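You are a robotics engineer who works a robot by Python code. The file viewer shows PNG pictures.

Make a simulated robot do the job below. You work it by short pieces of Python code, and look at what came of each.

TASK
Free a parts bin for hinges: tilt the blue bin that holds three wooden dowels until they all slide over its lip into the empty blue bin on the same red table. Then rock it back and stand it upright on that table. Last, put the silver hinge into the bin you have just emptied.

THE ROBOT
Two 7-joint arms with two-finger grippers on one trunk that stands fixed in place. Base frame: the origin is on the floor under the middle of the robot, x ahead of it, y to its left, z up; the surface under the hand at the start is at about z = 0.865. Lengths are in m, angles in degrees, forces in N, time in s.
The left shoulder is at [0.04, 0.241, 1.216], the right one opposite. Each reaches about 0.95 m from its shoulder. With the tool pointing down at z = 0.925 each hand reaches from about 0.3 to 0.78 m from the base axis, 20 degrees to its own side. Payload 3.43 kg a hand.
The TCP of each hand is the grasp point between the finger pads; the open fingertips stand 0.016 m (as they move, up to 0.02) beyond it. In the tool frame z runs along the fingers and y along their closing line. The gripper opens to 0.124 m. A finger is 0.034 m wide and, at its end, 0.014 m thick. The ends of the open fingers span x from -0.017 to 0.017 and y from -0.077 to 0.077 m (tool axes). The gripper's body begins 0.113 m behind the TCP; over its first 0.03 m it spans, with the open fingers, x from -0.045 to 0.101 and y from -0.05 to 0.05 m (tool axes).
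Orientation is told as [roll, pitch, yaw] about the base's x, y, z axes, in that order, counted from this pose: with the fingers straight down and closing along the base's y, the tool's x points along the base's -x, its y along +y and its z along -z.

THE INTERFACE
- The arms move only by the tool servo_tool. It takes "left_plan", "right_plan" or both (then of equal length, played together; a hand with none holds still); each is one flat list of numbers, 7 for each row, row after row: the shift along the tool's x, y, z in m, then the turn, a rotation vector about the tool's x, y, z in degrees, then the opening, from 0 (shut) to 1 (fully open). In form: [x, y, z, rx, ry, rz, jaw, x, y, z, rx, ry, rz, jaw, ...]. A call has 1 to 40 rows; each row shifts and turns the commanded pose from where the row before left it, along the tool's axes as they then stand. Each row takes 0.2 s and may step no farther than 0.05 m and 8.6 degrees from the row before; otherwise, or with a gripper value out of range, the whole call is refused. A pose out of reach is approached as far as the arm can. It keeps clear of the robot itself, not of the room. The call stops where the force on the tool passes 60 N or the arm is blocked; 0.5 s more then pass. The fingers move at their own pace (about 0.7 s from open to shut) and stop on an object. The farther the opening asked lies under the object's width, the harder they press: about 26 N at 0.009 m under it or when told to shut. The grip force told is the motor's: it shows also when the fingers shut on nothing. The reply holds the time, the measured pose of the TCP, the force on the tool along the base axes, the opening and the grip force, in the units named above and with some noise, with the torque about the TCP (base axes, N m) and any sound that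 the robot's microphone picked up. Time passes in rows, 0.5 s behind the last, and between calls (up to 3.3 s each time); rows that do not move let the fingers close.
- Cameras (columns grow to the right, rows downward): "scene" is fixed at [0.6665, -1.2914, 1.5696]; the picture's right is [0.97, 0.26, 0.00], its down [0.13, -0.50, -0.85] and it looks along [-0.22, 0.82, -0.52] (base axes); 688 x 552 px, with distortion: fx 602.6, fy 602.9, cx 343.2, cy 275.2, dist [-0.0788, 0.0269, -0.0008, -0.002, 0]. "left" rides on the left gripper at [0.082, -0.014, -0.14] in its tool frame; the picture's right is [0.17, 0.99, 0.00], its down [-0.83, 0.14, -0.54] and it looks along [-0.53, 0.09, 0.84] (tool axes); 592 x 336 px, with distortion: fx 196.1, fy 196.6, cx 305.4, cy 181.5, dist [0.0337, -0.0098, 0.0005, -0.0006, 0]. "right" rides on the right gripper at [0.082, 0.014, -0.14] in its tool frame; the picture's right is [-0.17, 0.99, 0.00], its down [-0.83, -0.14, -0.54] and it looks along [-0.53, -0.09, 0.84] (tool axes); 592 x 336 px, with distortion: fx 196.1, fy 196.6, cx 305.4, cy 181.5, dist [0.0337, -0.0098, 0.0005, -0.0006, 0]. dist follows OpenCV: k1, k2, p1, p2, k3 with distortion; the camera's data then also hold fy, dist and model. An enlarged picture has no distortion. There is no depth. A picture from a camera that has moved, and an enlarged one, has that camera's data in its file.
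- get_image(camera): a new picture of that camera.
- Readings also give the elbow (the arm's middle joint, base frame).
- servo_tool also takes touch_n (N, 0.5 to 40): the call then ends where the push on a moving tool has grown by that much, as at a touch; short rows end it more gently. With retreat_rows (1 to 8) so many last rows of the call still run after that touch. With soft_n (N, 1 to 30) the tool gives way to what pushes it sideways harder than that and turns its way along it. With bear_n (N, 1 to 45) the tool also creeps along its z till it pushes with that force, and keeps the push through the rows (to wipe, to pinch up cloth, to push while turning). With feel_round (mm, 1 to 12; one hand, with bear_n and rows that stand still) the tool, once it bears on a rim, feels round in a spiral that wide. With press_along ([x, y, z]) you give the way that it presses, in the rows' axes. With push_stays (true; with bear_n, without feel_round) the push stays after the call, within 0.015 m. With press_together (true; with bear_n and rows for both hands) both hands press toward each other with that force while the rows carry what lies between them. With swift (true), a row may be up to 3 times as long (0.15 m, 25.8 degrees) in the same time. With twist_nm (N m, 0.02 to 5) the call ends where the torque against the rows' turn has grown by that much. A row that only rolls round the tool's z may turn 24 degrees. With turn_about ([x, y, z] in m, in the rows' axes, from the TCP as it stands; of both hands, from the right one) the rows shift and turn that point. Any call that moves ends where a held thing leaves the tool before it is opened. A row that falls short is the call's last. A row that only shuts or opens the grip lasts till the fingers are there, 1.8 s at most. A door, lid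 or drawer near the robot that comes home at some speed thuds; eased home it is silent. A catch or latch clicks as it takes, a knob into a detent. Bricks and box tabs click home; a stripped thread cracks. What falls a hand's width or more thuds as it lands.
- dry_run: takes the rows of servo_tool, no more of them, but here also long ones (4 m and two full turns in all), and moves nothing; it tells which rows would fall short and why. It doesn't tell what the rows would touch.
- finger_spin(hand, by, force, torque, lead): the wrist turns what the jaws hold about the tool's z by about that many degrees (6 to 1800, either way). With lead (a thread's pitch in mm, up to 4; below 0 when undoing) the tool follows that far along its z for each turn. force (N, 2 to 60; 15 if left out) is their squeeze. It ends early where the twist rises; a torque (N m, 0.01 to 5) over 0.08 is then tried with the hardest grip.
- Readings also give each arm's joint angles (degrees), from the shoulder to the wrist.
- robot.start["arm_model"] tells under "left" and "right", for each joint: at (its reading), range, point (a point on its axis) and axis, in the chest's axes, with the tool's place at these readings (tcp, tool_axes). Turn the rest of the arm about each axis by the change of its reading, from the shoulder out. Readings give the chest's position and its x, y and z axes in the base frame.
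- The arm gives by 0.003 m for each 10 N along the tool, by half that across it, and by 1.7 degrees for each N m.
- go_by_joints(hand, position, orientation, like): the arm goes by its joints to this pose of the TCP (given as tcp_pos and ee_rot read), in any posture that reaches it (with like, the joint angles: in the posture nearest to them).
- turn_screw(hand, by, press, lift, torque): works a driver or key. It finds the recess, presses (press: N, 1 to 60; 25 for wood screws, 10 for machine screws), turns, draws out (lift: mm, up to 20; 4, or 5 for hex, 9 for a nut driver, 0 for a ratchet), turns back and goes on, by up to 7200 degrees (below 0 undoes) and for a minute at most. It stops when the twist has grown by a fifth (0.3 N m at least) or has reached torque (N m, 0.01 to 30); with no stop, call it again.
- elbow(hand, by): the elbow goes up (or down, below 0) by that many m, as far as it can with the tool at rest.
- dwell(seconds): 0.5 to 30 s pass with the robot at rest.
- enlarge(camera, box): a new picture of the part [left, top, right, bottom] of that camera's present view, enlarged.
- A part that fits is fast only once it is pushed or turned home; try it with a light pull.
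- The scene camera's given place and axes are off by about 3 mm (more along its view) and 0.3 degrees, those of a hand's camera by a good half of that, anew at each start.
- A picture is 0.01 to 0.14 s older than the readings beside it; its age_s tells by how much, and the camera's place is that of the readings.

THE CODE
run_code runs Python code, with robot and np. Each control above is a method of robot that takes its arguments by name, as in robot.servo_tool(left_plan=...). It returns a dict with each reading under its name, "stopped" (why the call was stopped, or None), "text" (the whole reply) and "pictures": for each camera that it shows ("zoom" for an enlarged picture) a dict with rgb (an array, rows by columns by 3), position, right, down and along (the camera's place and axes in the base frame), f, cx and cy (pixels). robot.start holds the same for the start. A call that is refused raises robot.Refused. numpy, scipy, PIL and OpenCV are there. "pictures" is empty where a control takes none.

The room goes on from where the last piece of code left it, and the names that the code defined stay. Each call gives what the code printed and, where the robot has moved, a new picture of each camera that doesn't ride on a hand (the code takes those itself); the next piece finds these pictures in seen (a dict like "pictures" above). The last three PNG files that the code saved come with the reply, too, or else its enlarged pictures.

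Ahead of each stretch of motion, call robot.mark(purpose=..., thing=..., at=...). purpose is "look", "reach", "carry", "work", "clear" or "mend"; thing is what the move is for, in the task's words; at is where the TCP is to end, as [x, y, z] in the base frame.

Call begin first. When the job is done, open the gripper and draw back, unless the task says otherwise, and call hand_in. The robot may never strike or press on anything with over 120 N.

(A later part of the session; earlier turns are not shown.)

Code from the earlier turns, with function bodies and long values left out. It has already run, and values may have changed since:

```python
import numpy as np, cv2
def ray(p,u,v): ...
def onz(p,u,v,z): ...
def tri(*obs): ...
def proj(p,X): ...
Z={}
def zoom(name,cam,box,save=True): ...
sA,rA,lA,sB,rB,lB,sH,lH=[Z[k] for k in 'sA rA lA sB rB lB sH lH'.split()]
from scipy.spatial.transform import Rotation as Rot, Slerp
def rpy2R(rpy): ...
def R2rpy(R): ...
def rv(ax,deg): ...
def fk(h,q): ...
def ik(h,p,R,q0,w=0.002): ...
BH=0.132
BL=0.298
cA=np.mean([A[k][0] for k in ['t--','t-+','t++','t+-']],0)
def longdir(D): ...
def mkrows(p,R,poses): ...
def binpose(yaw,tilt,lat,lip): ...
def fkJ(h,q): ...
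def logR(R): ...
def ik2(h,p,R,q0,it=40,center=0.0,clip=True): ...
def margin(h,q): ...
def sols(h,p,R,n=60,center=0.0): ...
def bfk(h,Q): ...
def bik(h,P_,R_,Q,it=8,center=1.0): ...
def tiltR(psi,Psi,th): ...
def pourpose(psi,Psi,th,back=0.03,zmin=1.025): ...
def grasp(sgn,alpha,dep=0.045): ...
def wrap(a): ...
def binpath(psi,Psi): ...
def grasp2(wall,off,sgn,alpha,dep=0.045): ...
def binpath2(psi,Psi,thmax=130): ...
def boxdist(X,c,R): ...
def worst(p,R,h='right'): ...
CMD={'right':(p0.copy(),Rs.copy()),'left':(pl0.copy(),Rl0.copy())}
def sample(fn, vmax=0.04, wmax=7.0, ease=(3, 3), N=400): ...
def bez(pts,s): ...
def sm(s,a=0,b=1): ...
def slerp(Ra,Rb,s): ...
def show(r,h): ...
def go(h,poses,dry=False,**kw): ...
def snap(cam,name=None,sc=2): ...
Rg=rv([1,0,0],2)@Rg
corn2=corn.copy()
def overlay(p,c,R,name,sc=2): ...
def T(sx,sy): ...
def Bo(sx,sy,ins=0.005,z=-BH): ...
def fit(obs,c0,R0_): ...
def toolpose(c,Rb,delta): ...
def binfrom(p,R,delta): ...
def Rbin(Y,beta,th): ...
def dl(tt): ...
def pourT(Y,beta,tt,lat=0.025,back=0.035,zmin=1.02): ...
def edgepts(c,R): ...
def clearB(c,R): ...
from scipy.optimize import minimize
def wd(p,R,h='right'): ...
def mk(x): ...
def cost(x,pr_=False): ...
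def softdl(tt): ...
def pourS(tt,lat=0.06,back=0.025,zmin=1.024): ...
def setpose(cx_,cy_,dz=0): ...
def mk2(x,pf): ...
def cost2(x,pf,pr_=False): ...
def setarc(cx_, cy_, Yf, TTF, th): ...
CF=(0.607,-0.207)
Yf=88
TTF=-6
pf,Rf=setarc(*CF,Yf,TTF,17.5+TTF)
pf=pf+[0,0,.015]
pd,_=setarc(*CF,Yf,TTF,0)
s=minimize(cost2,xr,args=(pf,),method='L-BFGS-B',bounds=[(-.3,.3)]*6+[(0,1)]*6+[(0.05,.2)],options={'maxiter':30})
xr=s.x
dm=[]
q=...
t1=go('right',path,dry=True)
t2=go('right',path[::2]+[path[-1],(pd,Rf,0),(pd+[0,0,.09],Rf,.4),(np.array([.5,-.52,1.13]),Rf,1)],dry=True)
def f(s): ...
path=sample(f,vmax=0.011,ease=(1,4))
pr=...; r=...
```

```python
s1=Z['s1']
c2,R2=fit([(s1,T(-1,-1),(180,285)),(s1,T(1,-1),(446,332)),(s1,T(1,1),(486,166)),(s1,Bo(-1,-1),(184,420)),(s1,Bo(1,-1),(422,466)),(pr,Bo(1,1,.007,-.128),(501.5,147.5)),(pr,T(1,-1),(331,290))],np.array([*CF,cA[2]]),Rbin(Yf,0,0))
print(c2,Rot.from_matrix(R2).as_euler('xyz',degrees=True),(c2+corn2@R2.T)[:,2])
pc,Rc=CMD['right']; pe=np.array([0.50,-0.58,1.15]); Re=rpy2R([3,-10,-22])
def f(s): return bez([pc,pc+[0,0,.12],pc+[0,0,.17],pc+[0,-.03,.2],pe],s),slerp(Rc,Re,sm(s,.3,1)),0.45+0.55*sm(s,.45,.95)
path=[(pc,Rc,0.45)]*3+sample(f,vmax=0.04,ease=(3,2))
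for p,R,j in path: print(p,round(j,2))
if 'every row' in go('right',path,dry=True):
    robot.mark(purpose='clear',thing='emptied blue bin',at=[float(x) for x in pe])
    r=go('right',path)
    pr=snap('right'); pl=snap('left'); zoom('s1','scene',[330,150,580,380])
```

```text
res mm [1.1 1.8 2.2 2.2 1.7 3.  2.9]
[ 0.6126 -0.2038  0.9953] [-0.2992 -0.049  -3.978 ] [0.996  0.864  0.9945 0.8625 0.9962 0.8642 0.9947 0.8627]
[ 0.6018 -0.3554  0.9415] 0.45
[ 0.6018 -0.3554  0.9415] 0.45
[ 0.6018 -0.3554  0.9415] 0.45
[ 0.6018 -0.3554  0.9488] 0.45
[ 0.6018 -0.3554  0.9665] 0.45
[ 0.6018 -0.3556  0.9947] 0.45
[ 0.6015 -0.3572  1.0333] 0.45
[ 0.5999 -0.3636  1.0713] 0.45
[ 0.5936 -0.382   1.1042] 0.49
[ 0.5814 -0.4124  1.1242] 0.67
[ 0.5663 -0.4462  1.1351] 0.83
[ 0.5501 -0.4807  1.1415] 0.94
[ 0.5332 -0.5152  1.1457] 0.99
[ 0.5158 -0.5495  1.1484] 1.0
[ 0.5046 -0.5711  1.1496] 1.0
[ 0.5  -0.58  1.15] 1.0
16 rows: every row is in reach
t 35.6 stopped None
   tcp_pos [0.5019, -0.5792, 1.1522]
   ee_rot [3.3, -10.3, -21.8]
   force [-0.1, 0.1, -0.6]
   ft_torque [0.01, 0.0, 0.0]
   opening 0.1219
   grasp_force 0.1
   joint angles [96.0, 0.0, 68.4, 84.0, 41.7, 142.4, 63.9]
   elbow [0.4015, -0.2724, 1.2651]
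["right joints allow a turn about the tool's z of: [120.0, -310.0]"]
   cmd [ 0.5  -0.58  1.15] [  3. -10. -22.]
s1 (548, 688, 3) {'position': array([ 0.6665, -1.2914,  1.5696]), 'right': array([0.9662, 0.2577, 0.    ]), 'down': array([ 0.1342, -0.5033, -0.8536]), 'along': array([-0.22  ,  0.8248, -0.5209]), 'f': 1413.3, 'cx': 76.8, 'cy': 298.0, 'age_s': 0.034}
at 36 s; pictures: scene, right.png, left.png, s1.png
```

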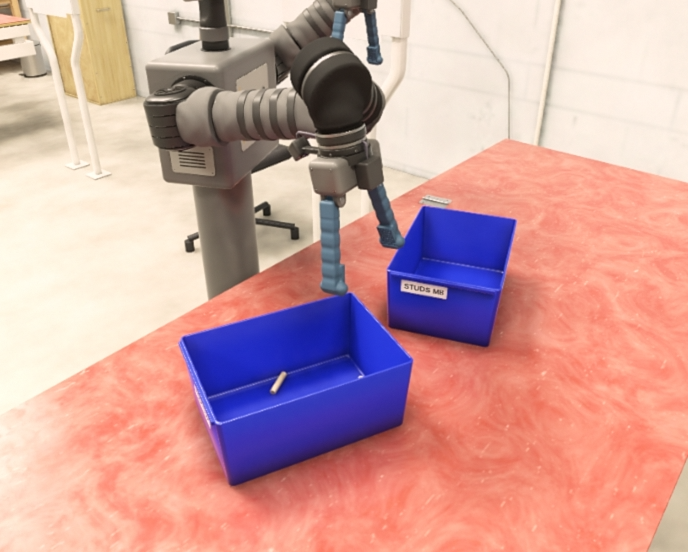

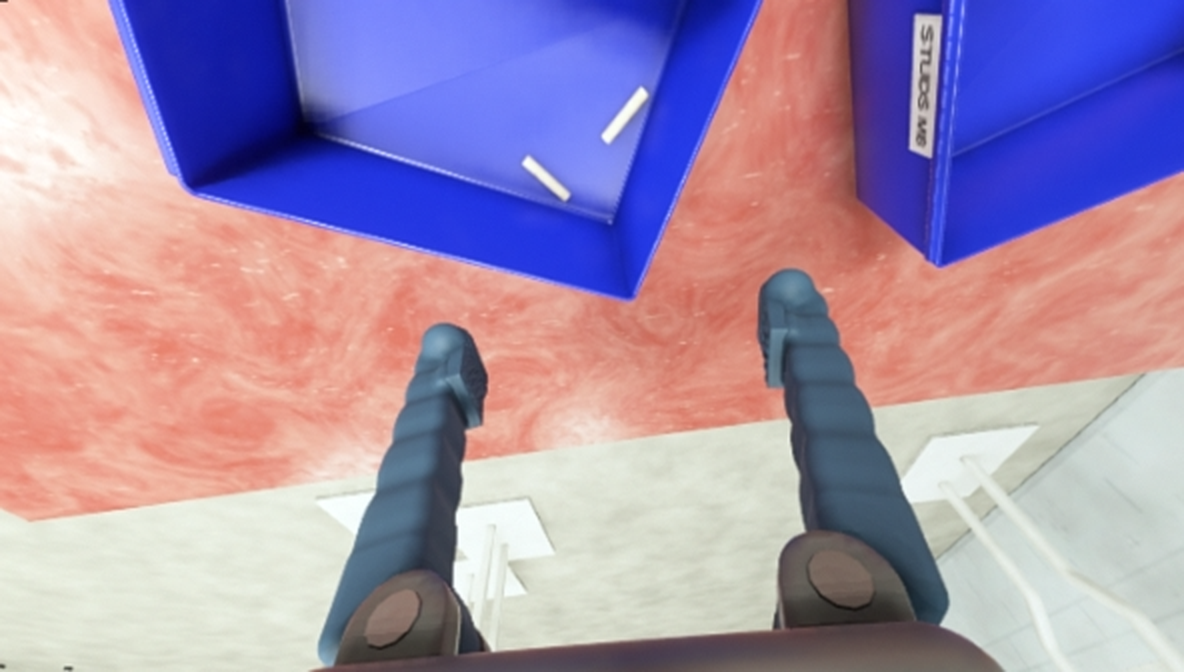

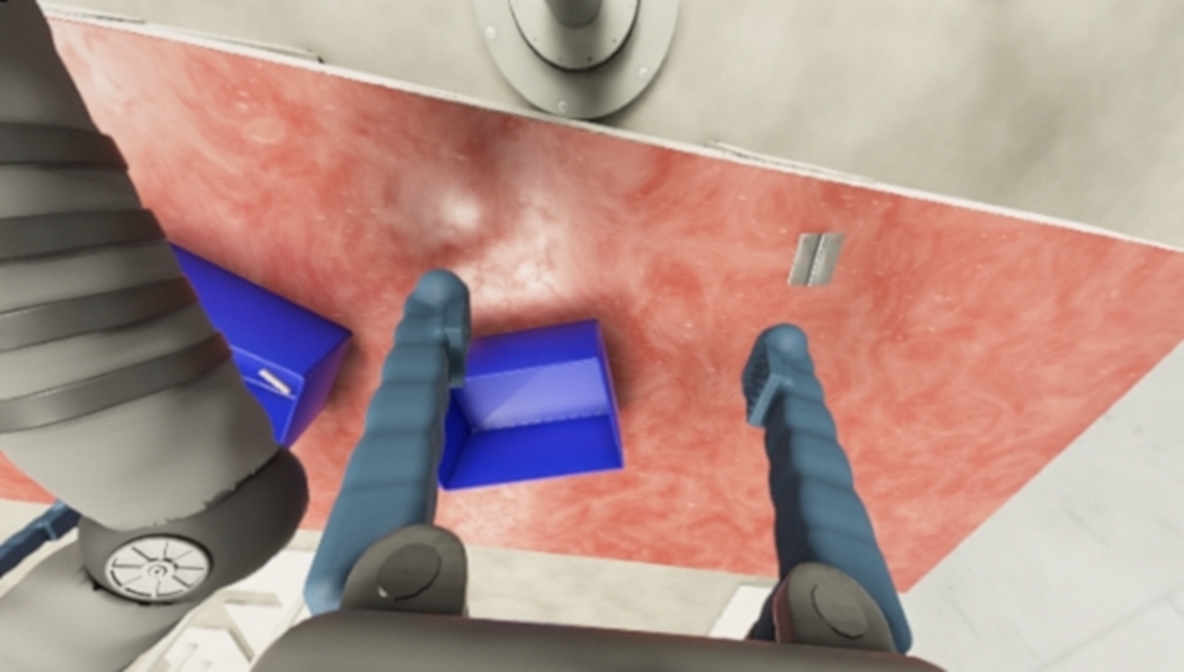

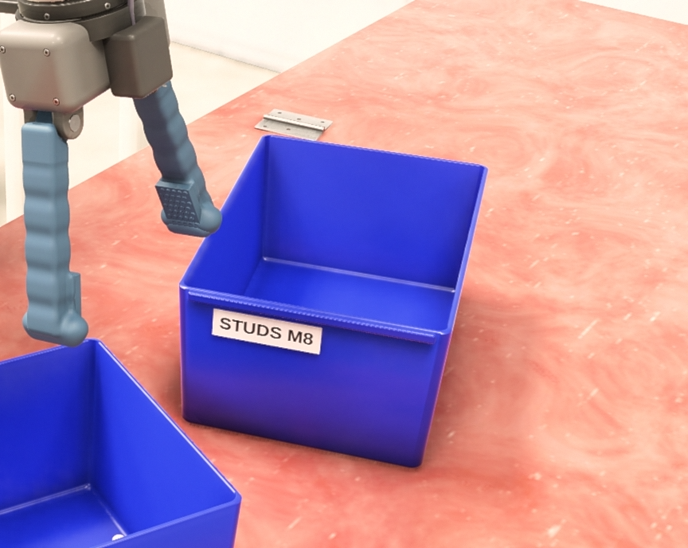

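```python
pc,Rc=CMD['left']; Ph=np.array([0.511,0.271,0.935]); Rh=rpy2R([0,0,76.6])
def f(s): return bez([pc,pc+(Ph-pc)*[.6,.6,.25],Ph+[0,0,.14],Ph],s),slerp(Rc,Rh,sm(s,0,.95)*.5+.5*min(1,s/.95)),1-0.2*sm(s,.2,.7)
path=sample(f,vmax=0.04,wmax=8,ease=(2,3))
if 'every row' in go('left',path,dry=True):
    robot.mark(purpose='reach',thing='silver hinge',at=[0.511,0.271,0.885])
    r=go('left',path)
    pl=snap('left'); zoom('h1','left',[225,80,385,200]); zoom('h2','scene',[395,150,475,225])
```

```text
17 rows: every row is in reach
t 39.5 stopped None
   tcp_pos [0.5113, 0.2712, 0.9333]
   ee_rot [0.1, 0.2, 76.8]
   force [-0.4, 0.1, 0.5]
   ft_torque [0.03, -0.01, -0.04]
   opening 0.0989
   grasp_force 0.0
   joint angles [88.6, 53.0, -94.0, 105.5, -124.1, 102.9, -82.8]
   elbow [0.2861, 0.5123, 1.2062]
["left joints allow a turn about the tool's z of: [90.0, -280.0]"]
   cmd [0.511 0.271 0.935] [ 0.   0.  76.6]
h1 (335, 592, 3) {'position': array([0.5029, 0.1871, 1.0723]), 'right': array([-0.9979,  0.0638,  0.0006]), 'down': array([0.0541, 0.842 , 0.5368]), 'along': array([ 0.0337,  0.5357, -0.8437]), 'f': 551.5, 'cx': 296.9, 'cy': 282.6, 'age_s': 0.029}
h2 (548, 688, 3) {'position': array([ 0.6665, -1.2914,  1.5696]), 'right': array([0.9662, 0.2577, 0.    ]), 'down': array([ 0.1342, -0.5033, -0.8536]), 'along': array([-0.22  ,  0.8248, -0.5209]), 'f': 4352.1, 'cx': -323.5, 'cy': 910.3, 'age_s': 0.046}
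at 40 s; pictures: scene, left.png, h1.png, h2.png
```

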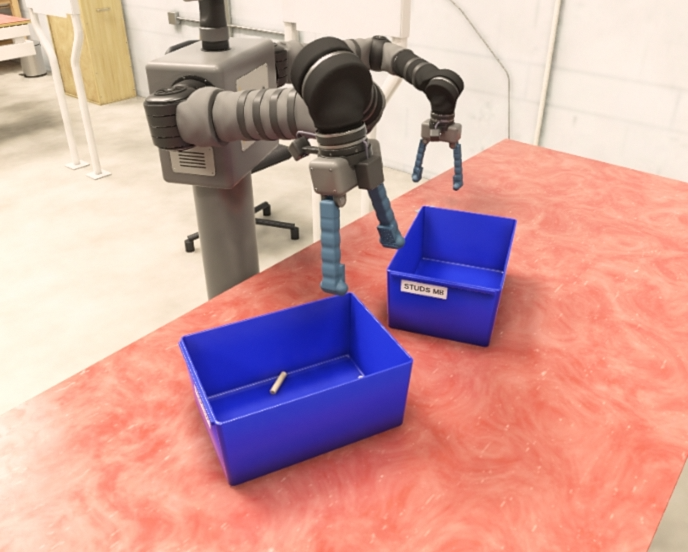

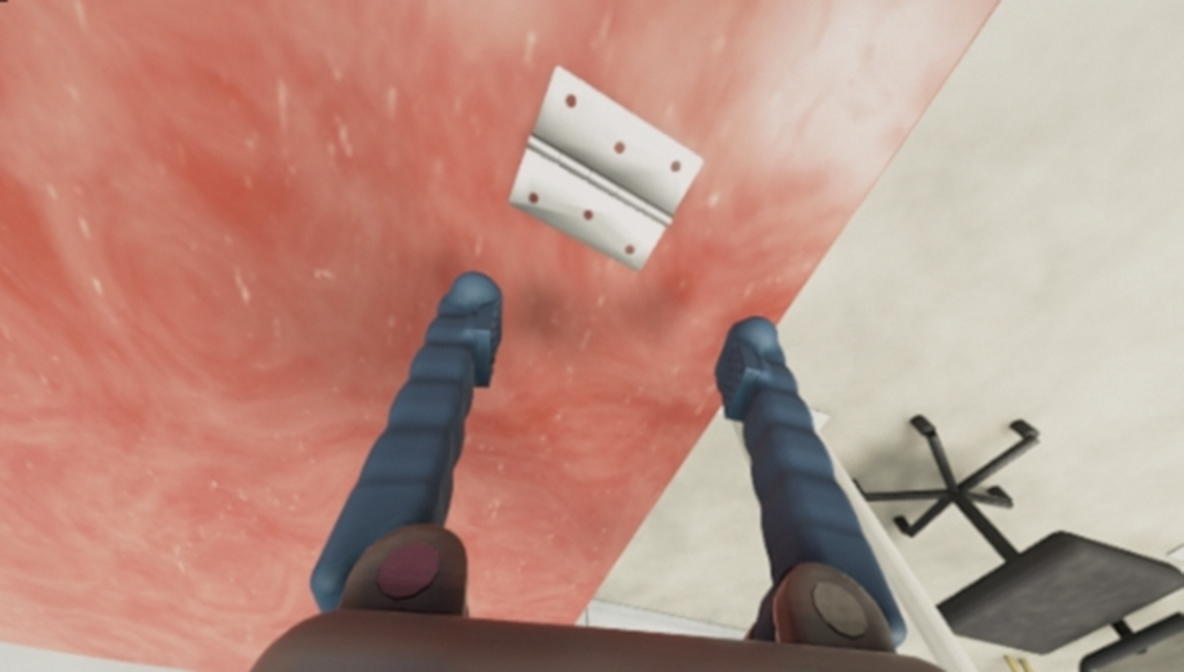

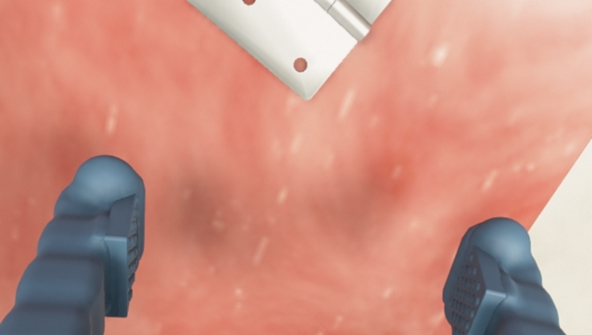

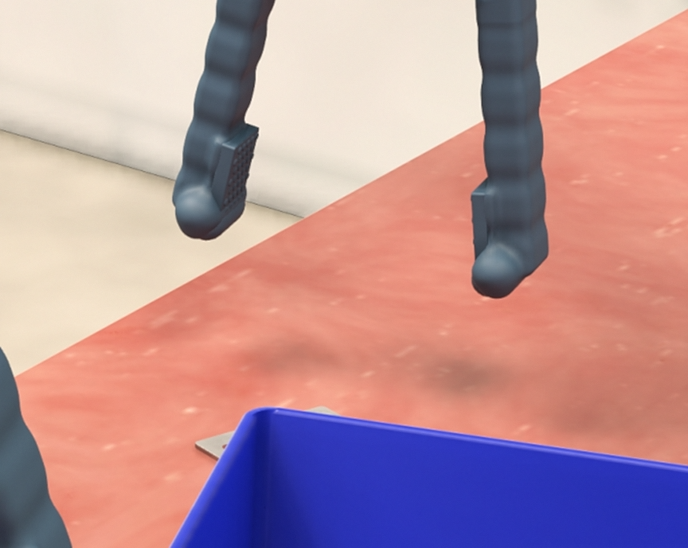

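```python
zoom('h1','left',[240,22,370,145])
cs=np.array([onz(pl,u/2-.25,v/2-.25,.866) for u,v in [(556,65),(705,160),(641,271),(509,202)]]); print(cs, cs.mean(0))
for i in range(4): d=cs[(i+1)%4]-cs[i]; print(np.linalg.norm(d),np.degrees(np.arctan2(d[1],d[0])))
for (u,v),(a,b),(c,d) in [((676,166),(264,105),(241,294)),((619,147),(260,169),(325,305)),((571,101),(231,229),(398,328)),((629,249),(370,105),(293,244)),((588,215),(337,169),(364,267)),((533,198),(332,229),(448,278))]:
    print(tri((pl,u/2-.25,v/2-.25),(lH,a,b)),onz(pl,u/2-.25,v/2-.25,.866))
print(proj(pl,[[0.4645,0.2486,.866],[0.5377,0.2312,.866],[0.5528,0.2907,.866],[0.4798,0.3089,.866]])*2)
```

```text
h1 (335, 592, 3) {'position': array([0.5029, 0.1871, 1.0723]), 'right': array([-0.9979,  0.0638,  0.0006]), 'down': array([0.0541, 0.842 , 0.5368]), 'along': array([ 0.0337,  0.5357, -0.8437]), 'f': 545.5, 'cx': 296.9, 'cy': 435.4, 'age_s': 0.029}
[[0.5248 0.1701 0.866 ]
 [0.4605 0.209  0.866 ]
 [0.4914 0.26   0.866 ]
 [0.5554 0.2212 0.866 ]] [0.508  0.2151 0.866 ]
0.07514523646251764 148.80455778457718
0.059651613882911535 58.788362876929035
0.07483065688628868 -31.23644016011067
0.05959881020356286 -120.90920834277253
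(array([0.4701, 0.2227, 0.9046]), [0.018629792546262146, 0.018629792546262024]) [0.4739 0.2106 0.866 ]
(array([0.4893, 0.2129, 0.9281]), [0.019801018430399036, 0.01980101843039909]) [0.5002 0.2011 0.866 ]
(array([0.5004, 0.1968, 0.9543]), [0.017364780365354073, 0.01736478036535408]) [0.5201 0.1826 0.866 ]
(array([0.4886, 0.2666, 0.8816]), [0.024233116252401918, 0.024233116252401706]) [0.4974 0.2478 0.866 ]
(array([0.5004, 0.2392, 0.9212]), [0.024525105956114613, 0.024525105956114495]) [0.5173 0.2296 0.866 ]
(array([0.5063, 0.2209, 0.9693]), [0.024207241558028298, 0.02420724155802833]) [0.5433 0.2201 0.866 ]
[[691.5615 245.9159]
 [547.4663 220.5008]
 [537.3861 327.5556]
 [661.4584 347.4331]]
at 40 s; pictures: h1.png
```

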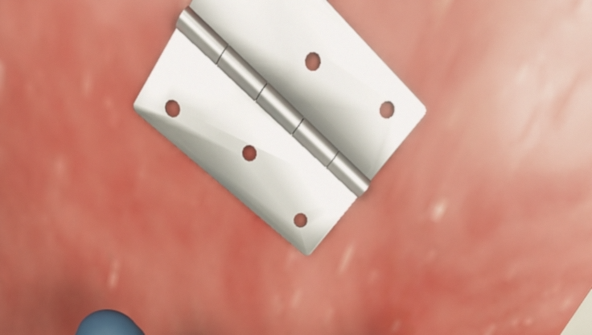

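```python
h1=Z['h1']
e1=onz(h1,184,16,.8695); e2=onz(h1,365,189,.8695); print(e1,e2,(e1+e2)/2,np.linalg.norm(e1-e2),np.degrees(np.arctan2(*(e1-e2)[[1,0]])))
pc,Rc=CMD['left']; Ph=np.array([0.5078,0.2150,0.892]); Rh=rpy2R([0,0,58.8])
def f(s): return bez([pc,np.r_[pc[:2]+(Ph-pc)[:2]*.7,0.93],Ph+[0,0,.035],Ph+[0,0,.02],Ph],s),slerp(Rc,Rh,sm(s,0,.65)),0.8
path=sample(f,vmax=0.02,wmax=6,ease=(1,3))
for p,R,j in path: print(p,R2rpy(R)[2].round(1))
if 'every row' in go('left',path,dry=True):
    robot.mark(purpose='reach',thing='silver hinge',at=[0.5078,0.215,0.885])
    r=go('left',path)
    pl=snap('left'); zoom('h1','left',[215,95,395,215])
```

```text
[0.535  0.1669 0.8695] [0.4814 0.2176 0.8695] [0.5082 0.1923 0.8695] 0.0737400844910334 -43.38466158440714
[0.5106 0.2641 0.9341] 76.3
[0.5096 0.2473 0.9315] 73.4
[0.5089 0.2344 0.9284] 68.3
[0.5084 0.2257 0.9245] 63.2
[0.5079 0.2176 0.9151] 58.8
[0.5078 0.2152 0.903 ] 58.8
[0.5078 0.215  0.8952] 58.8
[0.5078 0.215  0.892 ] 58.8
8 rows: every row is in reach
t 42.1 stopped None
   tcp_pos [0.509, 0.2144, 0.8915]
   ee_rot [0.2, 0.1, 59.2]
   force [0.2, -0.1, -0.3]
   ft_torque [0.02, 0.01, 0.02]
   opening 0.0989
   grasp_force 0.1
   joint angles [85.5, 45.9, -96.6, 105.0, -125.4, 97.8, -91.0]
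   elbow [0.3178, 0.4823, 1.1887]
["left joints allow a turn about the tool's z of: [90.0, -290.0]"]
   cmd [0.5078 0.215  0.892 ] [ 0.   0.  58.8]
h1 (335, 592, 3) {'position': array([0.476 , 0.1375, 1.0319]), 'right': array([-0.9313,  0.3643,  0.0011]), 'down': array([0.3073, 0.7841, 0.539 ]), 'along': array([ 0.1955,  0.5024, -0.8422]), 'f': 550.7, 'cx': 296.9, 'cy': 240.9, 'age_s': 0.054}
at 42 s; pictures: scene, left.png, h1.png
```

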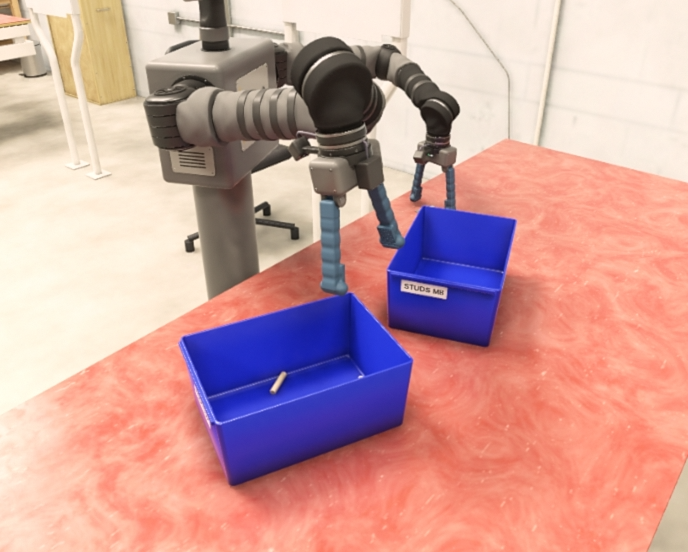

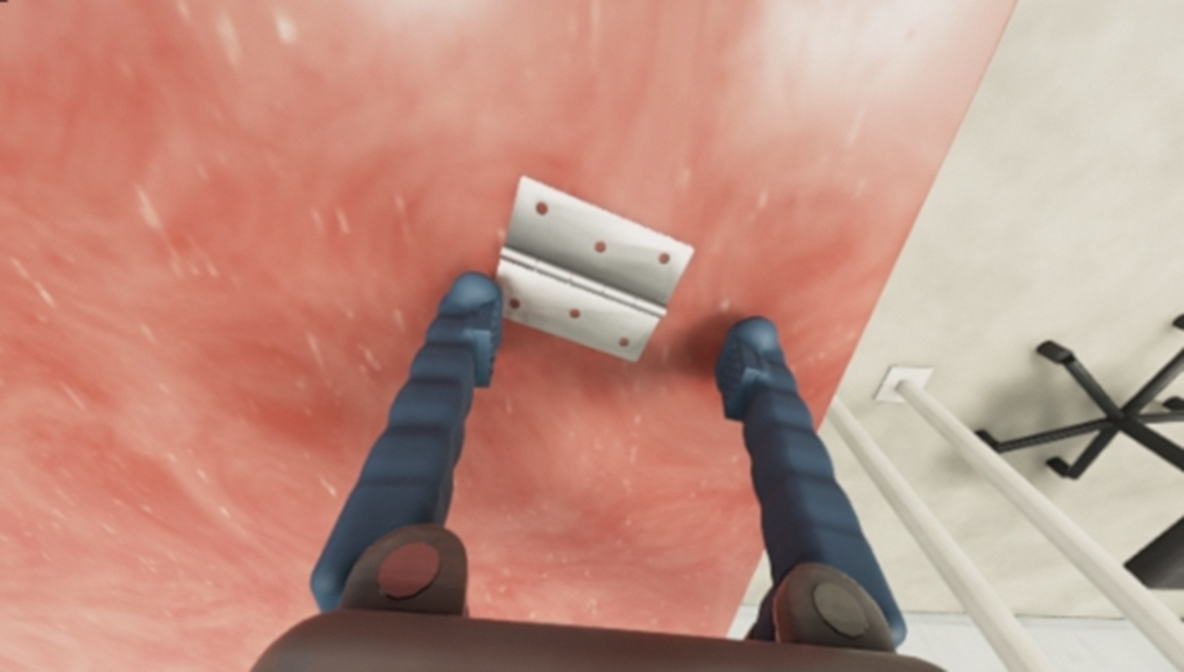

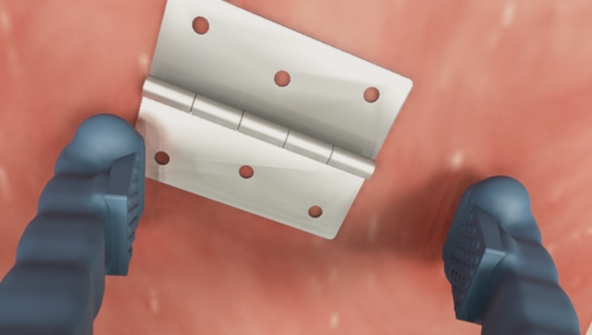

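```python
h1=Z['h1']
e1=onz(h1,146,85,.8675); e2=onz(h1,372,170,.8675); print(e1,e2,(e1+e2)/2,np.linalg.norm(e1-e2),np.degrees(np.arctan2(*(e1-e2)[[1,0]])))
cs=np.array([onz(pl,u/2-.25,v/2-.25,.866) for u,v in [(522,176),(695,248),(637,362)]]); print(cs,(cs[0]+cs[2])/2)
for i in range(2): d=cs[i+1]-cs[i]; print(np.linalg.norm(d),np.degrees(np.arctan2(d[1],d[0])))
old=h1['rgb'].astype(float); zoom('h2','left',[215,95,395,215]); print(np.abs(Z['h2']['rgb']-old).mean())
zoom('h3','left',[215,70,395,215])
```

```text
[0.5361 0.1673 0.8675] [0.4812 0.2189 0.8675] [0.5087 0.1931 0.8675] 0.07527461615808395 -43.205656843802544
[[0.5153 0.1449 0.866 ]
 [0.4606 0.1956 0.866 ]
 [0.5022 0.2403 0.866 ]] [0.5088 0.1926 0.866 ]
0.07457948544008028 137.1800610719614
0.061028083328148686 47.085987867912486
h2 (335, 592, 3) {'position': array([0.476 , 0.1375, 1.0319]), 'right': array([-0.9313,  0.3643,  0.0011]), 'down': array([0.3073, 0.7841, 0.539 ]), 'along': array([ 0.1955,  0.5024, -0.8422]), 'f': 550.7, 'cx': 296.9, 'cy': 240.9, 'age_s': 0.054}
2.5291599435256154
h3 (335, 592, 3) {'position': array([0.476 , 0.1375, 1.0319]), 'right': array([-0.9313,  0.3643,  0.0011]), 'down': array([0.3073, 0.7841, 0.539 ]), 'along': array([ 0.1955,  0.5024, -0.8422]), 'f': 457.0, 'cx': 296.6, 'cy': 256.8, 'age_s': 0.054}
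at 42 s; pictures: h2.png, h3.png
```

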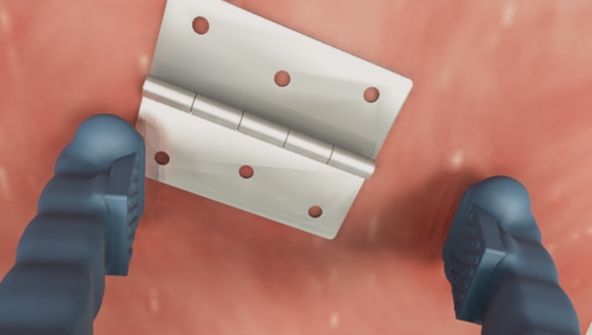

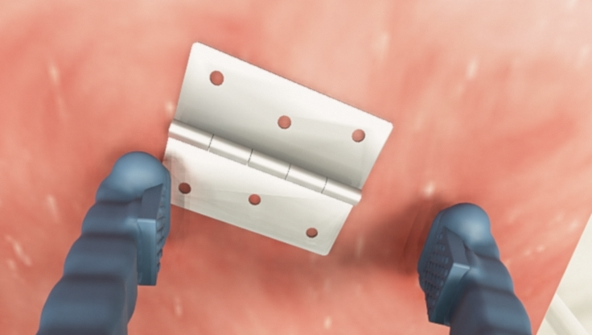

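```python
pc,Rc=CMD['left']; Ph=np.array([0.5083,0.1932,0.888]); Rh=rpy2R([0,0,46.6])
def f(s): return bez([pc,np.r_[pc[:2]+(Ph-pc)[:2]*.6+[.004,0],0.893],Ph+[0,0,.006],Ph+[0,0,.004],Ph],s),slerp(Rc,Rh,sm(s,0,.7)),0.8
path=sample(f,vmax=0.005,wmax=4,ease=(0,1))+[(Ph-[0,0,.001*k],Rh,0.8) for k in range(1,10)]
if 'every row' in go('left',path,dry=True):
    robot.mark(purpose='reach',thing='silver hinge',at=[0.5083,0.1932,0.884])
    r=go('left',path,touch_n=2.5)
    pl=snap('left'); zoom('h1','left',[215,105,395,225])
```

```text
15 rows: every row is in reach
t 45.2 stopped stopped in row 13 (left hand): the force on the tool changed by as much as was asked; the commanded pose now lies on the row's line, as far along as the tool got
   tcp_pos [0.5082, 0.1936, 0.8832]
   ee_rot [0.2, 0.1, 46.6]
   force [-0.1, 0.6, 0.4]
   ft_torque [-0.01, -0.01, 0.0]
   opening 0.0989
   grasp_force 0.0
   joint angles [85.8, 42.9, -98.4, 104.3, -124.8, 95.9, -100.3]
   elbow [0.3261, 0.4653, 1.1914]
["left joints allow a turn about the tool's z of: [80.0, -300.0]", "stopped in row 13 (left hand): the force on the tool changed by as much as was asked; the commanded pose now lies on the row's line, as far along as the tool got"]
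   cmd [0.5082 0.1936 0.8832] [ 0.2  0.1 46.6]
h1 (335, 592, 3) {'position': array([0.4606, 0.1234, 1.0222]), 'right': array([-0.8309,  0.5565,  0.0018]), 'down': array([0.4692, 0.6989, 0.5398]), 'along': array([ 0.2992,  0.4493, -0.8418]), 'f': 549.9, 'cx': 296.8, 'cy': 213.0, 'age_s': 0.045}
at 45 s; pictures: scene, left.png, h1.png
```

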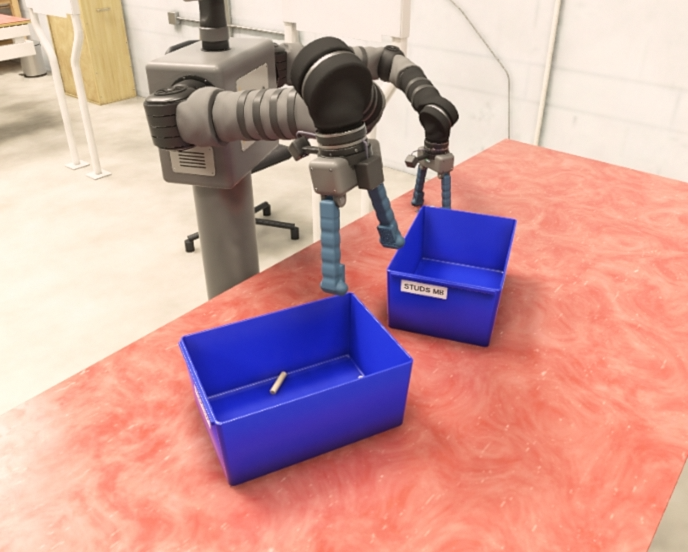

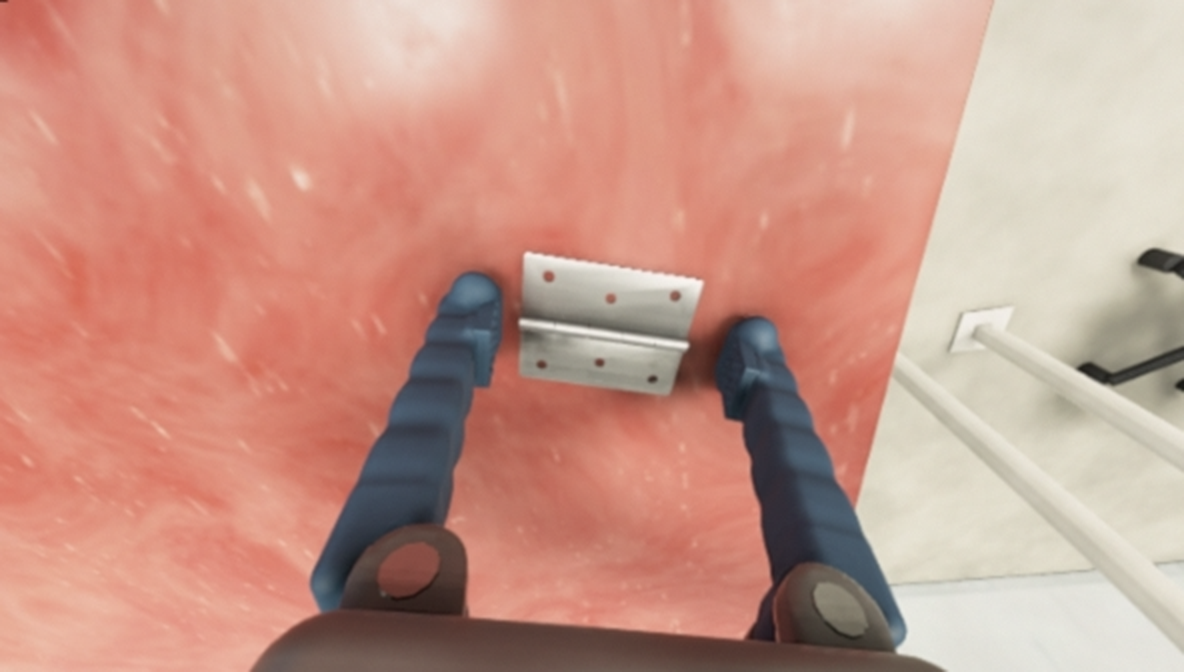

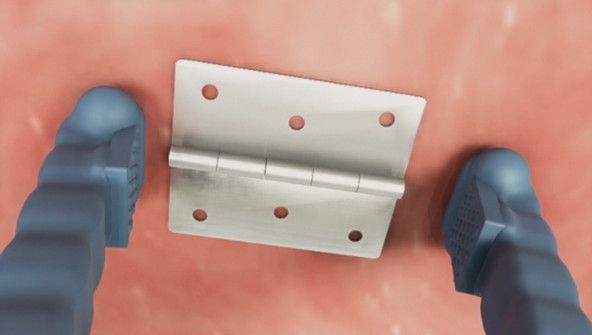

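```python
pc,Rc=CMD['left']; Pq=pc+[0,0,0.001]
robot.mark(purpose='reach',thing='silver hinge',at=[float(x) for x in Pq])
r=go('left',[(Pq,Rc,0.66),(Pq,Rc,0.5),(Pq,Rc,0.5)])
pl=snap('left'); zoom('h1','left',[215,105,395,225])
if 0.068<r['left_opening']<0.08 and r['left_grasp_force']>12:
    Pu=Pq+[0.002,-0.004,0.035]
    robot.mark(purpose='carry',thing='silver hinge',at=[0.6,-0.17,0.888])
    r=go('left',sample(lambda s:(Pq+[0.002*s*s,-0.004*s*s,0.035*s],Rc,0.5),vmax=0.014,ease=(2,1)))
    zoom('h2','left',[215,105,395,225]); zoom('h3','scene',[395,150,475,225])
```

```text
t 46.1 stopped None
   tcp_pos [0.5077, 0.1945, 0.8853]
   ee_rot [0.1, 0.1, 46.8]
   force [1.1, 0.0, 0.5]
   ft_torque [-0.02, -0.01, 0.0]
   opening 0.0754
   grasp_force 25.9
   joint angles [85.9, 42.9, -98.3, 104.4, -124.8, 96.0, -100.1]
   elbow [0.328, 0.4679, 1.1895]
["left joints allow a turn about the tool's z of: [80.0, -300.0]"]
   cmd [0.5082 0.1936 0.8842] [ 0.2  0.1 46.6]
h1 (335, 592, 3) {'position': array([0.4599, 0.1239, 1.0239]), 'right': array([-0.8311,  0.5562,  0.0015]), 'down': array([0.4691, 0.6996, 0.539 ]), 'along': array([ 0.2987,  0.4487, -0.8423]), 'f': 549.9, 'cx': 296.8, 'cy': 213.0, 'age_s': 0.022}
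t 47.6 stopped None
   tcp_pos [0.5082, 0.1899, 0.9188]
   ee_rot [0.1, 0.0, 46.6]
   force [0.2, -0.7, -0.7]
   ft_torque [0.0, 0.01, -0.02]
   opening 0.0754
   grasp_force 25.9
   joint angles [89.6, 42.9, -97.6, 105.3, -122.9, 99.4, -101.3]
   elbow [0.3281, 0.4658, 1.2118]
["left joints allow a turn about the tool's z of: [70.0, -300.0]"]
   cmd [0.5102 0.1896 0.9192] [ 0.2  0.1 46.6]
h2 (335, 592, 3) {'position': array([0.4602, 0.1205, 1.0595]), 'right': array([-0.8298,  0.5582,  0.0027]), 'down': array([0.4706, 0.6969, 0.5412]), 'along': array([ 0.3002,  0.4502, -0.841 ]), 'f': 549.9, 'cx': 296.8, 'cy': 213.0, 'age_s': 0.039}
h3 (548, 688, 3) {'position': array([ 0.6665, -1.2914,  1.5696]), 'right': array([0.9662, 0.2577, 0.    ]), 'down': array([ 0.1342, -0.5033, -0.8536]), 'along': array([-0.22  ,  0.8248, -0.5209]), 'f': 4352.1, 'cx': -323.5, 'cy': 910.3, 'age_s': 0.056}
at 48 s; pictures: scene, h1.png, h2.png, h3.png
```

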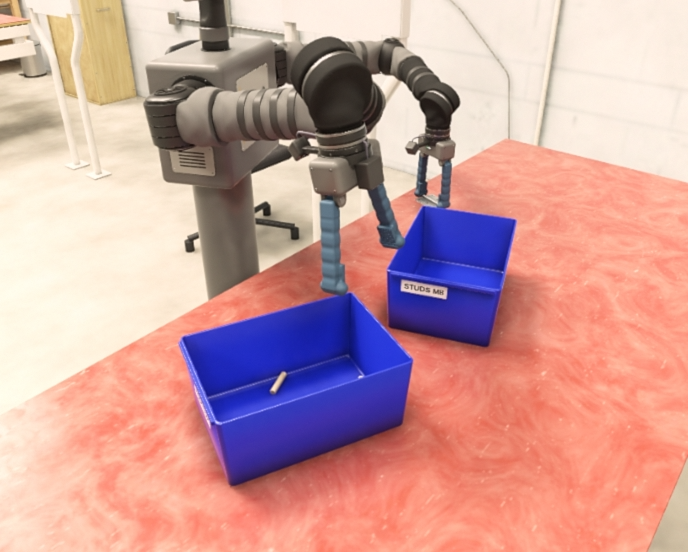

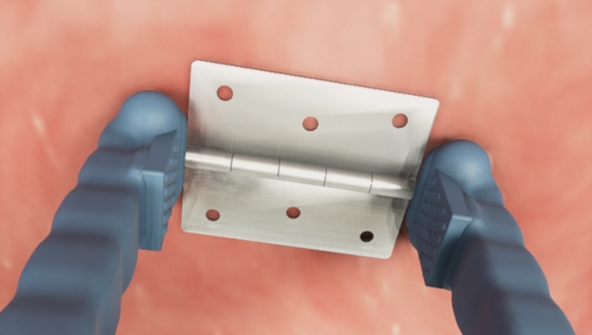

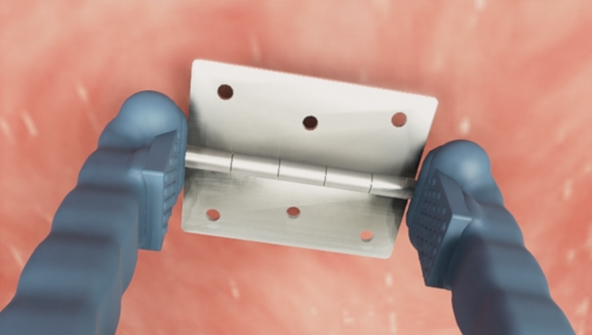

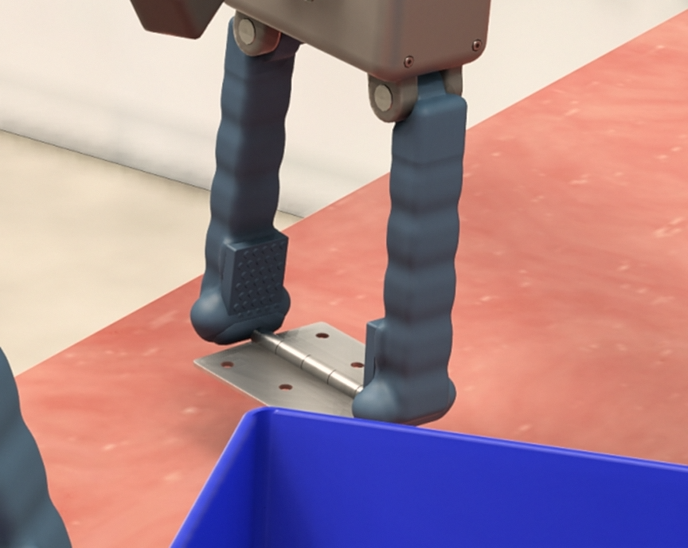

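```python
pc,Rc=CMD['left']; Pt=np.array([0.602,-0.142,0.897]); Rt=rpy2R([0,0,74])
R2=Rbin(86,0,0); c2=np.array([0.6126,-0.2038,0.996])
def f(s): return bez([pc,pc+[0.01,-.03,.13],[0.555,0.0,1.11],Pt+[-.005,0.01,.25],Pt+[0,0,.22],Pt+[0,0,.12],Pt],s),slerp(Rc,Rt,sm(s,0,.6)),0.5
path=sample(f,vmax=0.034,wmax=6,ease=(2,4))
rim=np.vstack([c2+(T(*a)+(T(*b)-T(*a))*np.linspace(0,1,60)[:,None])@R2.T for a,b in [((-1,-1),(-1,1)),((-1,1),(1,1)),((1,1),(1,-1)),((1,-1),(-1,-1))]])
def handclear(p,R):
    l=(rim-p)@R; out=[]
    for lo,hi in [((-.031,-.04,.012),(.031,.04,.022)),((-.017,-.056,-.113),(.017,.056,.021)),((-.045,-.05,-.2),(.101,.05,-.113))]:
        out.append(np.linalg.norm(np.maximum(0,np.maximum(np.array(lo)-l,l-np.array(hi))),axis=1).min())
    return min(out)
for p,R,j in path: print(p,round(handclear(p,R),3),round(wd(p,R,'left'),3))
if 'every row' in go('left',path,dry=True) and min(handclear(p,R) for p,R,j in path)>0.015:
    robot.mark(purpose='carry',thing='silver hinge',at=[0.602,-0.142,0.889])
    r=go('left',path)
    pl=snap('left'); zoom('s1','scene',[330,110,580,380])
```

```text
[0.5109 0.1874 0.9275] 0.141 0.477
[0.513  0.1803 0.947 ] 0.141 0.478
[0.5172 0.1641 0.9757] 0.143 0.484
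[0.5225 0.1434 1.0011] 0.143 0.494
[0.5286 0.1196 1.0234] 0.12 0.507
[0.5353 0.0936 1.043 ] 0.098 0.522
[0.5424 0.066  1.0601] 0.081 0.54
[0.55   0.0372 1.0748] 0.07 0.559
[0.558  0.0074 1.0872] 0.071 0.58
[ 0.5664 -0.0233  1.0966] 0.079 0.603
[ 0.5753 -0.0548  1.1021] 0.084 0.626
[ 0.5846 -0.0866  1.1006] 0.083 0.649
[ 0.5931 -0.1147  1.0859] 0.072 0.668
[ 0.5983 -0.1311  1.0579] 0.049 0.677
[ 0.6006 -0.1381  1.0255] 0.03 0.679
[ 0.6016 -0.1408  0.9924] 0.03 0.679
[ 0.6019 -0.1418  0.9592] 0.031 0.68
[ 0.602  -0.142   0.9331] 0.031 0.681
[ 0.602 -0.142  0.914] 0.031 0.682
[ 0.602 -0.142  0.902] 0.027 0.684
[ 0.602 -0.142  0.897] 0.024 0.684
21 rows: every row is in reach
t 52.1 stopped None
   tcp_pos [0.6032, -0.1427, 0.8992]
   ee_rot [-0.3, -0.1, 73.9]
   force [0.7, 0.5, -1.7]
   ft_torque [0.02, -0.01, -0.01]
   opening 0.0754
   grasp_force 25.9
   joint angles [84.6, -16.9, -95.2, 36.2, -121.3, 100.4, -83.7]
   elbow [0.3807, 0.1037, 1.1796]
["left joints allow a turn about the tool's z of: [90.0, -260.0]"]
   cmd [ 0.602 -0.142  0.897] [ 0.  0. 74.]
s1 (548, 688, 3) {'position': array([ 0.6665, -1.2914,  1.5696]), 'right': array([0.9662, 0.2577, 0.    ]), 'down': array([ 0.1342, -0.5033, -0.8536]), 'along': array([-0.22  ,  0.8248, -0.5209]), 'f': 1202.1, 'cx': 116.2, 'cy': 335.3, 'age_s': 0.042}
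at 52 s; pictures: scene, left.png, s1.png
```

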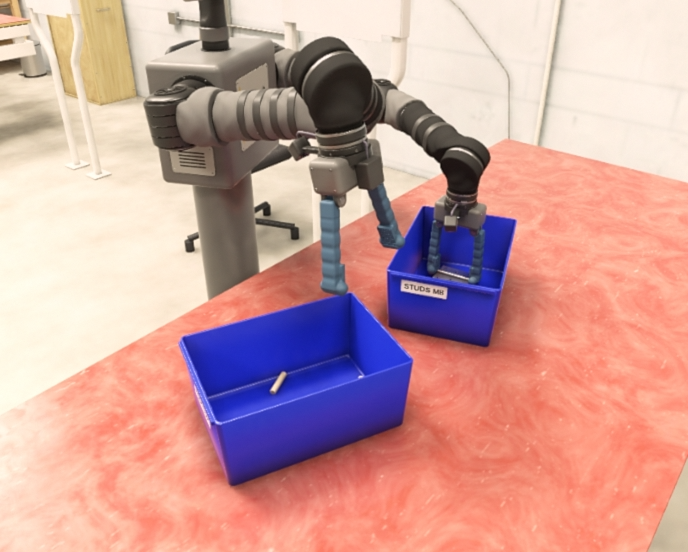

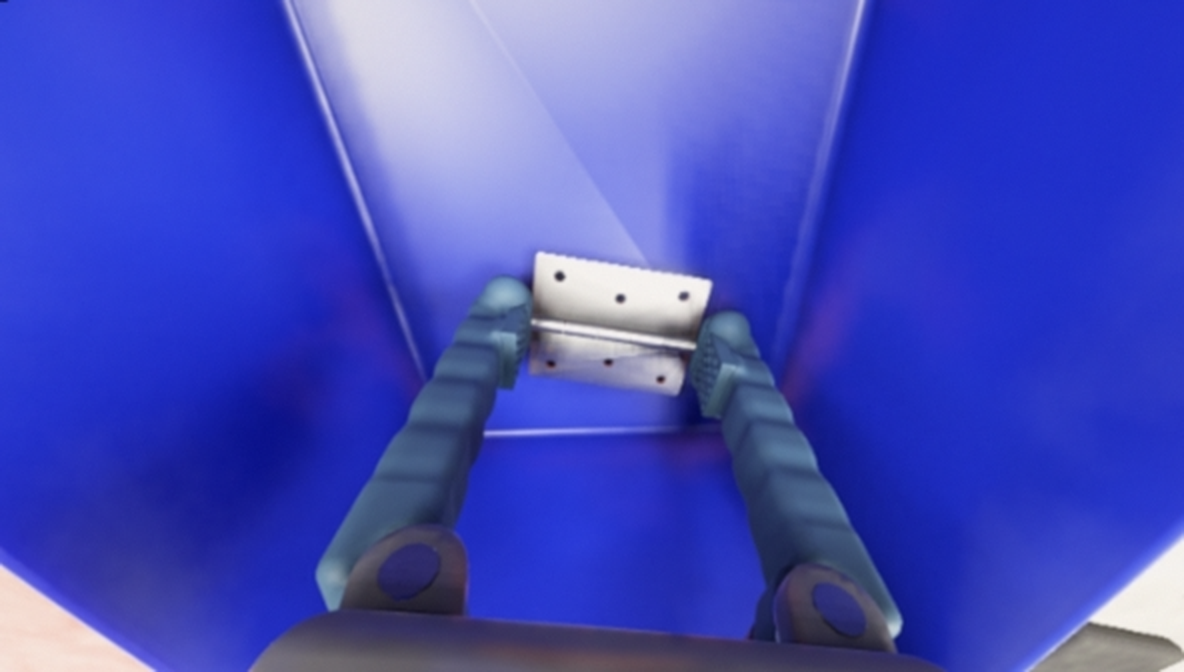

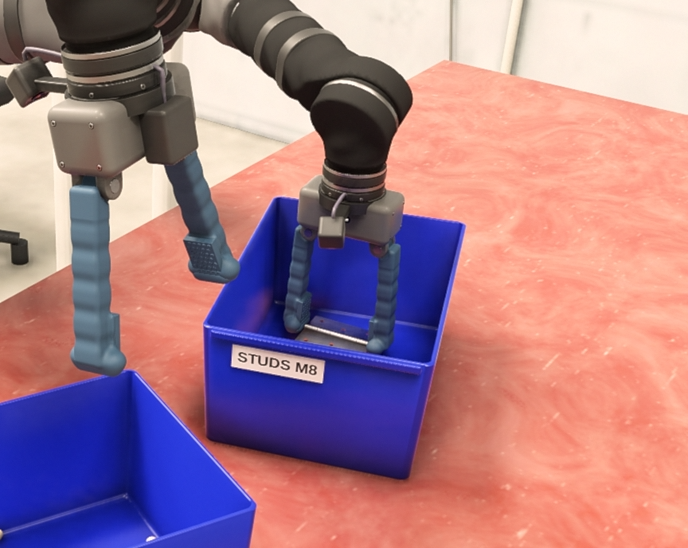

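```python
pc,Rc=CMD['left']
zs=[.003,.005]+[.005+.0012*k for k in range(1,9)]
robot.mark(purpose='carry',thing='silver hinge',at=[0.602,-0.142,0.888])
r=go('left',[(pc-[0,0,z],Rc,0.5) for z in zs],touch_n=3)
pl=snap('left')
```

```text
t 54.4 stopped stopped in row 9 (left hand): the force on the tool changed by as much as was asked; the commanded pose now lies on the row's line, as far along as the tool got
   tcp_pos [0.602, -0.1425, 0.8893]
   ee_rot [-0.3, -0.1, 73.9]
   force [0.4, 0.2, -0.4]
   ft_torque [0.0, 0.06, 0.0]
   opening 0.0754
   grasp_force 25.8
   joint angles [83.7, -16.8, -95.5, 36.4, -121.4, 99.5, -83.2]
   elbow [0.3765, 0.1078, 1.1763]
["left joints allow a turn about the tool's z of: [90.0, -260.0]", "stopped in row 9 (left hand): the force on the tool changed by as much as was asked; the commanded pose now lies on the row's line, as far along as the tool got"]
   cmd [ 0.602  -0.1425  0.8893] [-0.3 -0.1 73.9]
at 54 s; pictures: scene, left.png
```

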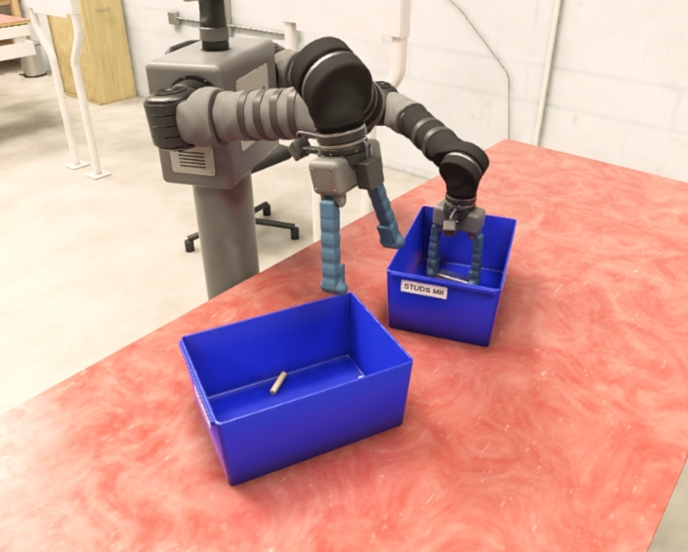

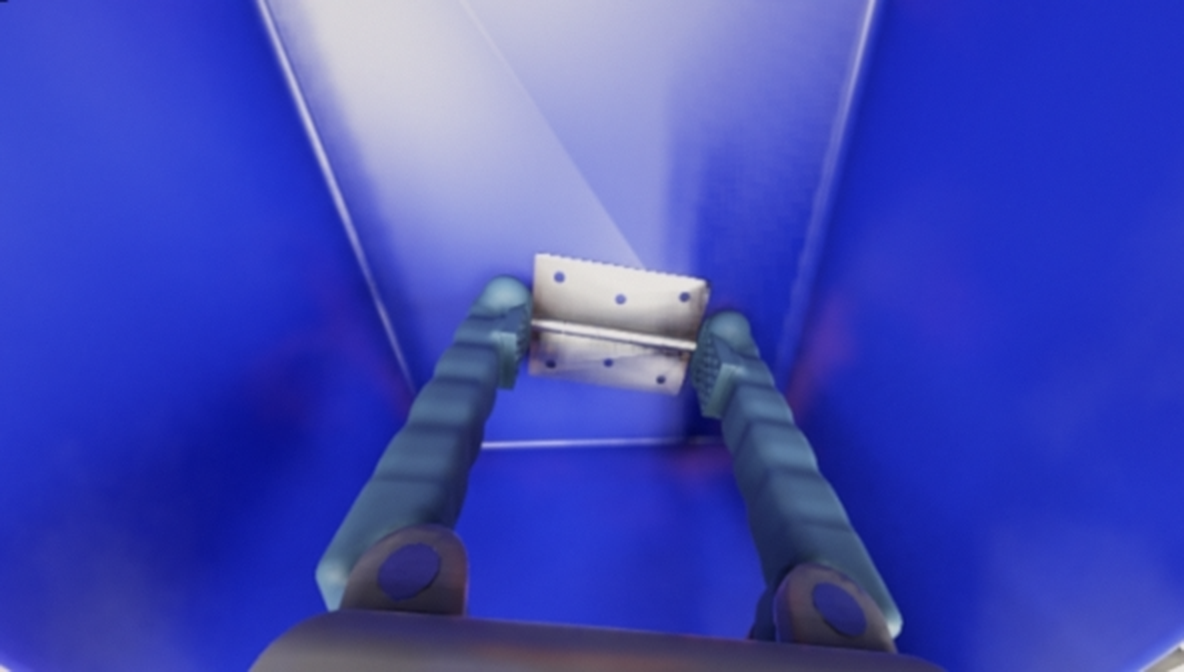

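```python
pc,Rc=CMD['left']; pe=np.array([0.50,0.02,1.15]); Re=rpy2R([0,0,62])
def f(s): return bez([pc,pc+[0,0,.12],pc+[0,0,.2],pc+[-.005,0.01,.23],pe],s),slerp(Rc,Re,sm(s,.4,1)),0.75+0.25*sm(s,.5,.9)
path=[(pc,Rc,0.75)]*3+sample(f,vmax=0.038,ease=(3,2))
print(min(handclear(p,R) for p,R,j in path),max(wd(p,R,'left') for p,R,j in path))
if 'every row' in go('left',path,dry=True):
    robot.mark(purpose='clear',thing='silver hinge',at=[float(x) for x in pe])
    r=go('left',path)
    pr=snap('right'); zoom('s1','scene',[370,180,540,360]); zoom('s2','scene',[165,275,425,495])
```

```text
0.019378030060485447 0.6841909221952982
16 rows: every row is in reach
t 58.5 stopped None
   tcp_pos [0.5014, 0.018, 1.1511]
   ee_rot [-0.3, 0.1, 62.3]
   force [-0.5, -0.4, 0.5]
   ft_torque [-0.02, -0.01, -0.01]
   opening 0.1236
   grasp_force 0.0
   joint angles [110.4, 17.9, -88.6, 89.1, -112.0, 120.6, -86.1]
   elbow [0.3774, 0.3259, 1.34]
["left joints allow a turn about the tool's z of: [80.0, -280.0]"]
   cmd [0.5  0.02 1.15] [ 0.  0. 62.]
s1 (548, 688, 3) {'position': array([ 0.6665, -1.2914,  1.5696]), 'right': array([0.9662, 0.2577, 0.    ]), 'down': array([ 0.1342, -0.5033, -0.8536]), 'along': array([-0.22  ,  0.8248, -0.5209]), 'f': 1814.5, 'cx': 3.6, 'cy': 289.5, 'age_s': 0.055}
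s2 (548, 688, 3) {'position': array([ 0.6665, -1.2914,  1.5696]), 'right': array([0.9662, 0.2577, 0.    ]), 'down': array([ 0.1342, -0.5033, -0.8536]), 'along': array([-0.22  ,  0.8248, -0.5209]), 'f': 1477.0, 'cx': 463.7, 'cy': 0.3, 'age_s': 0.055}
at 59 s; pictures: scene, right.png, s1.png, s2.png
```

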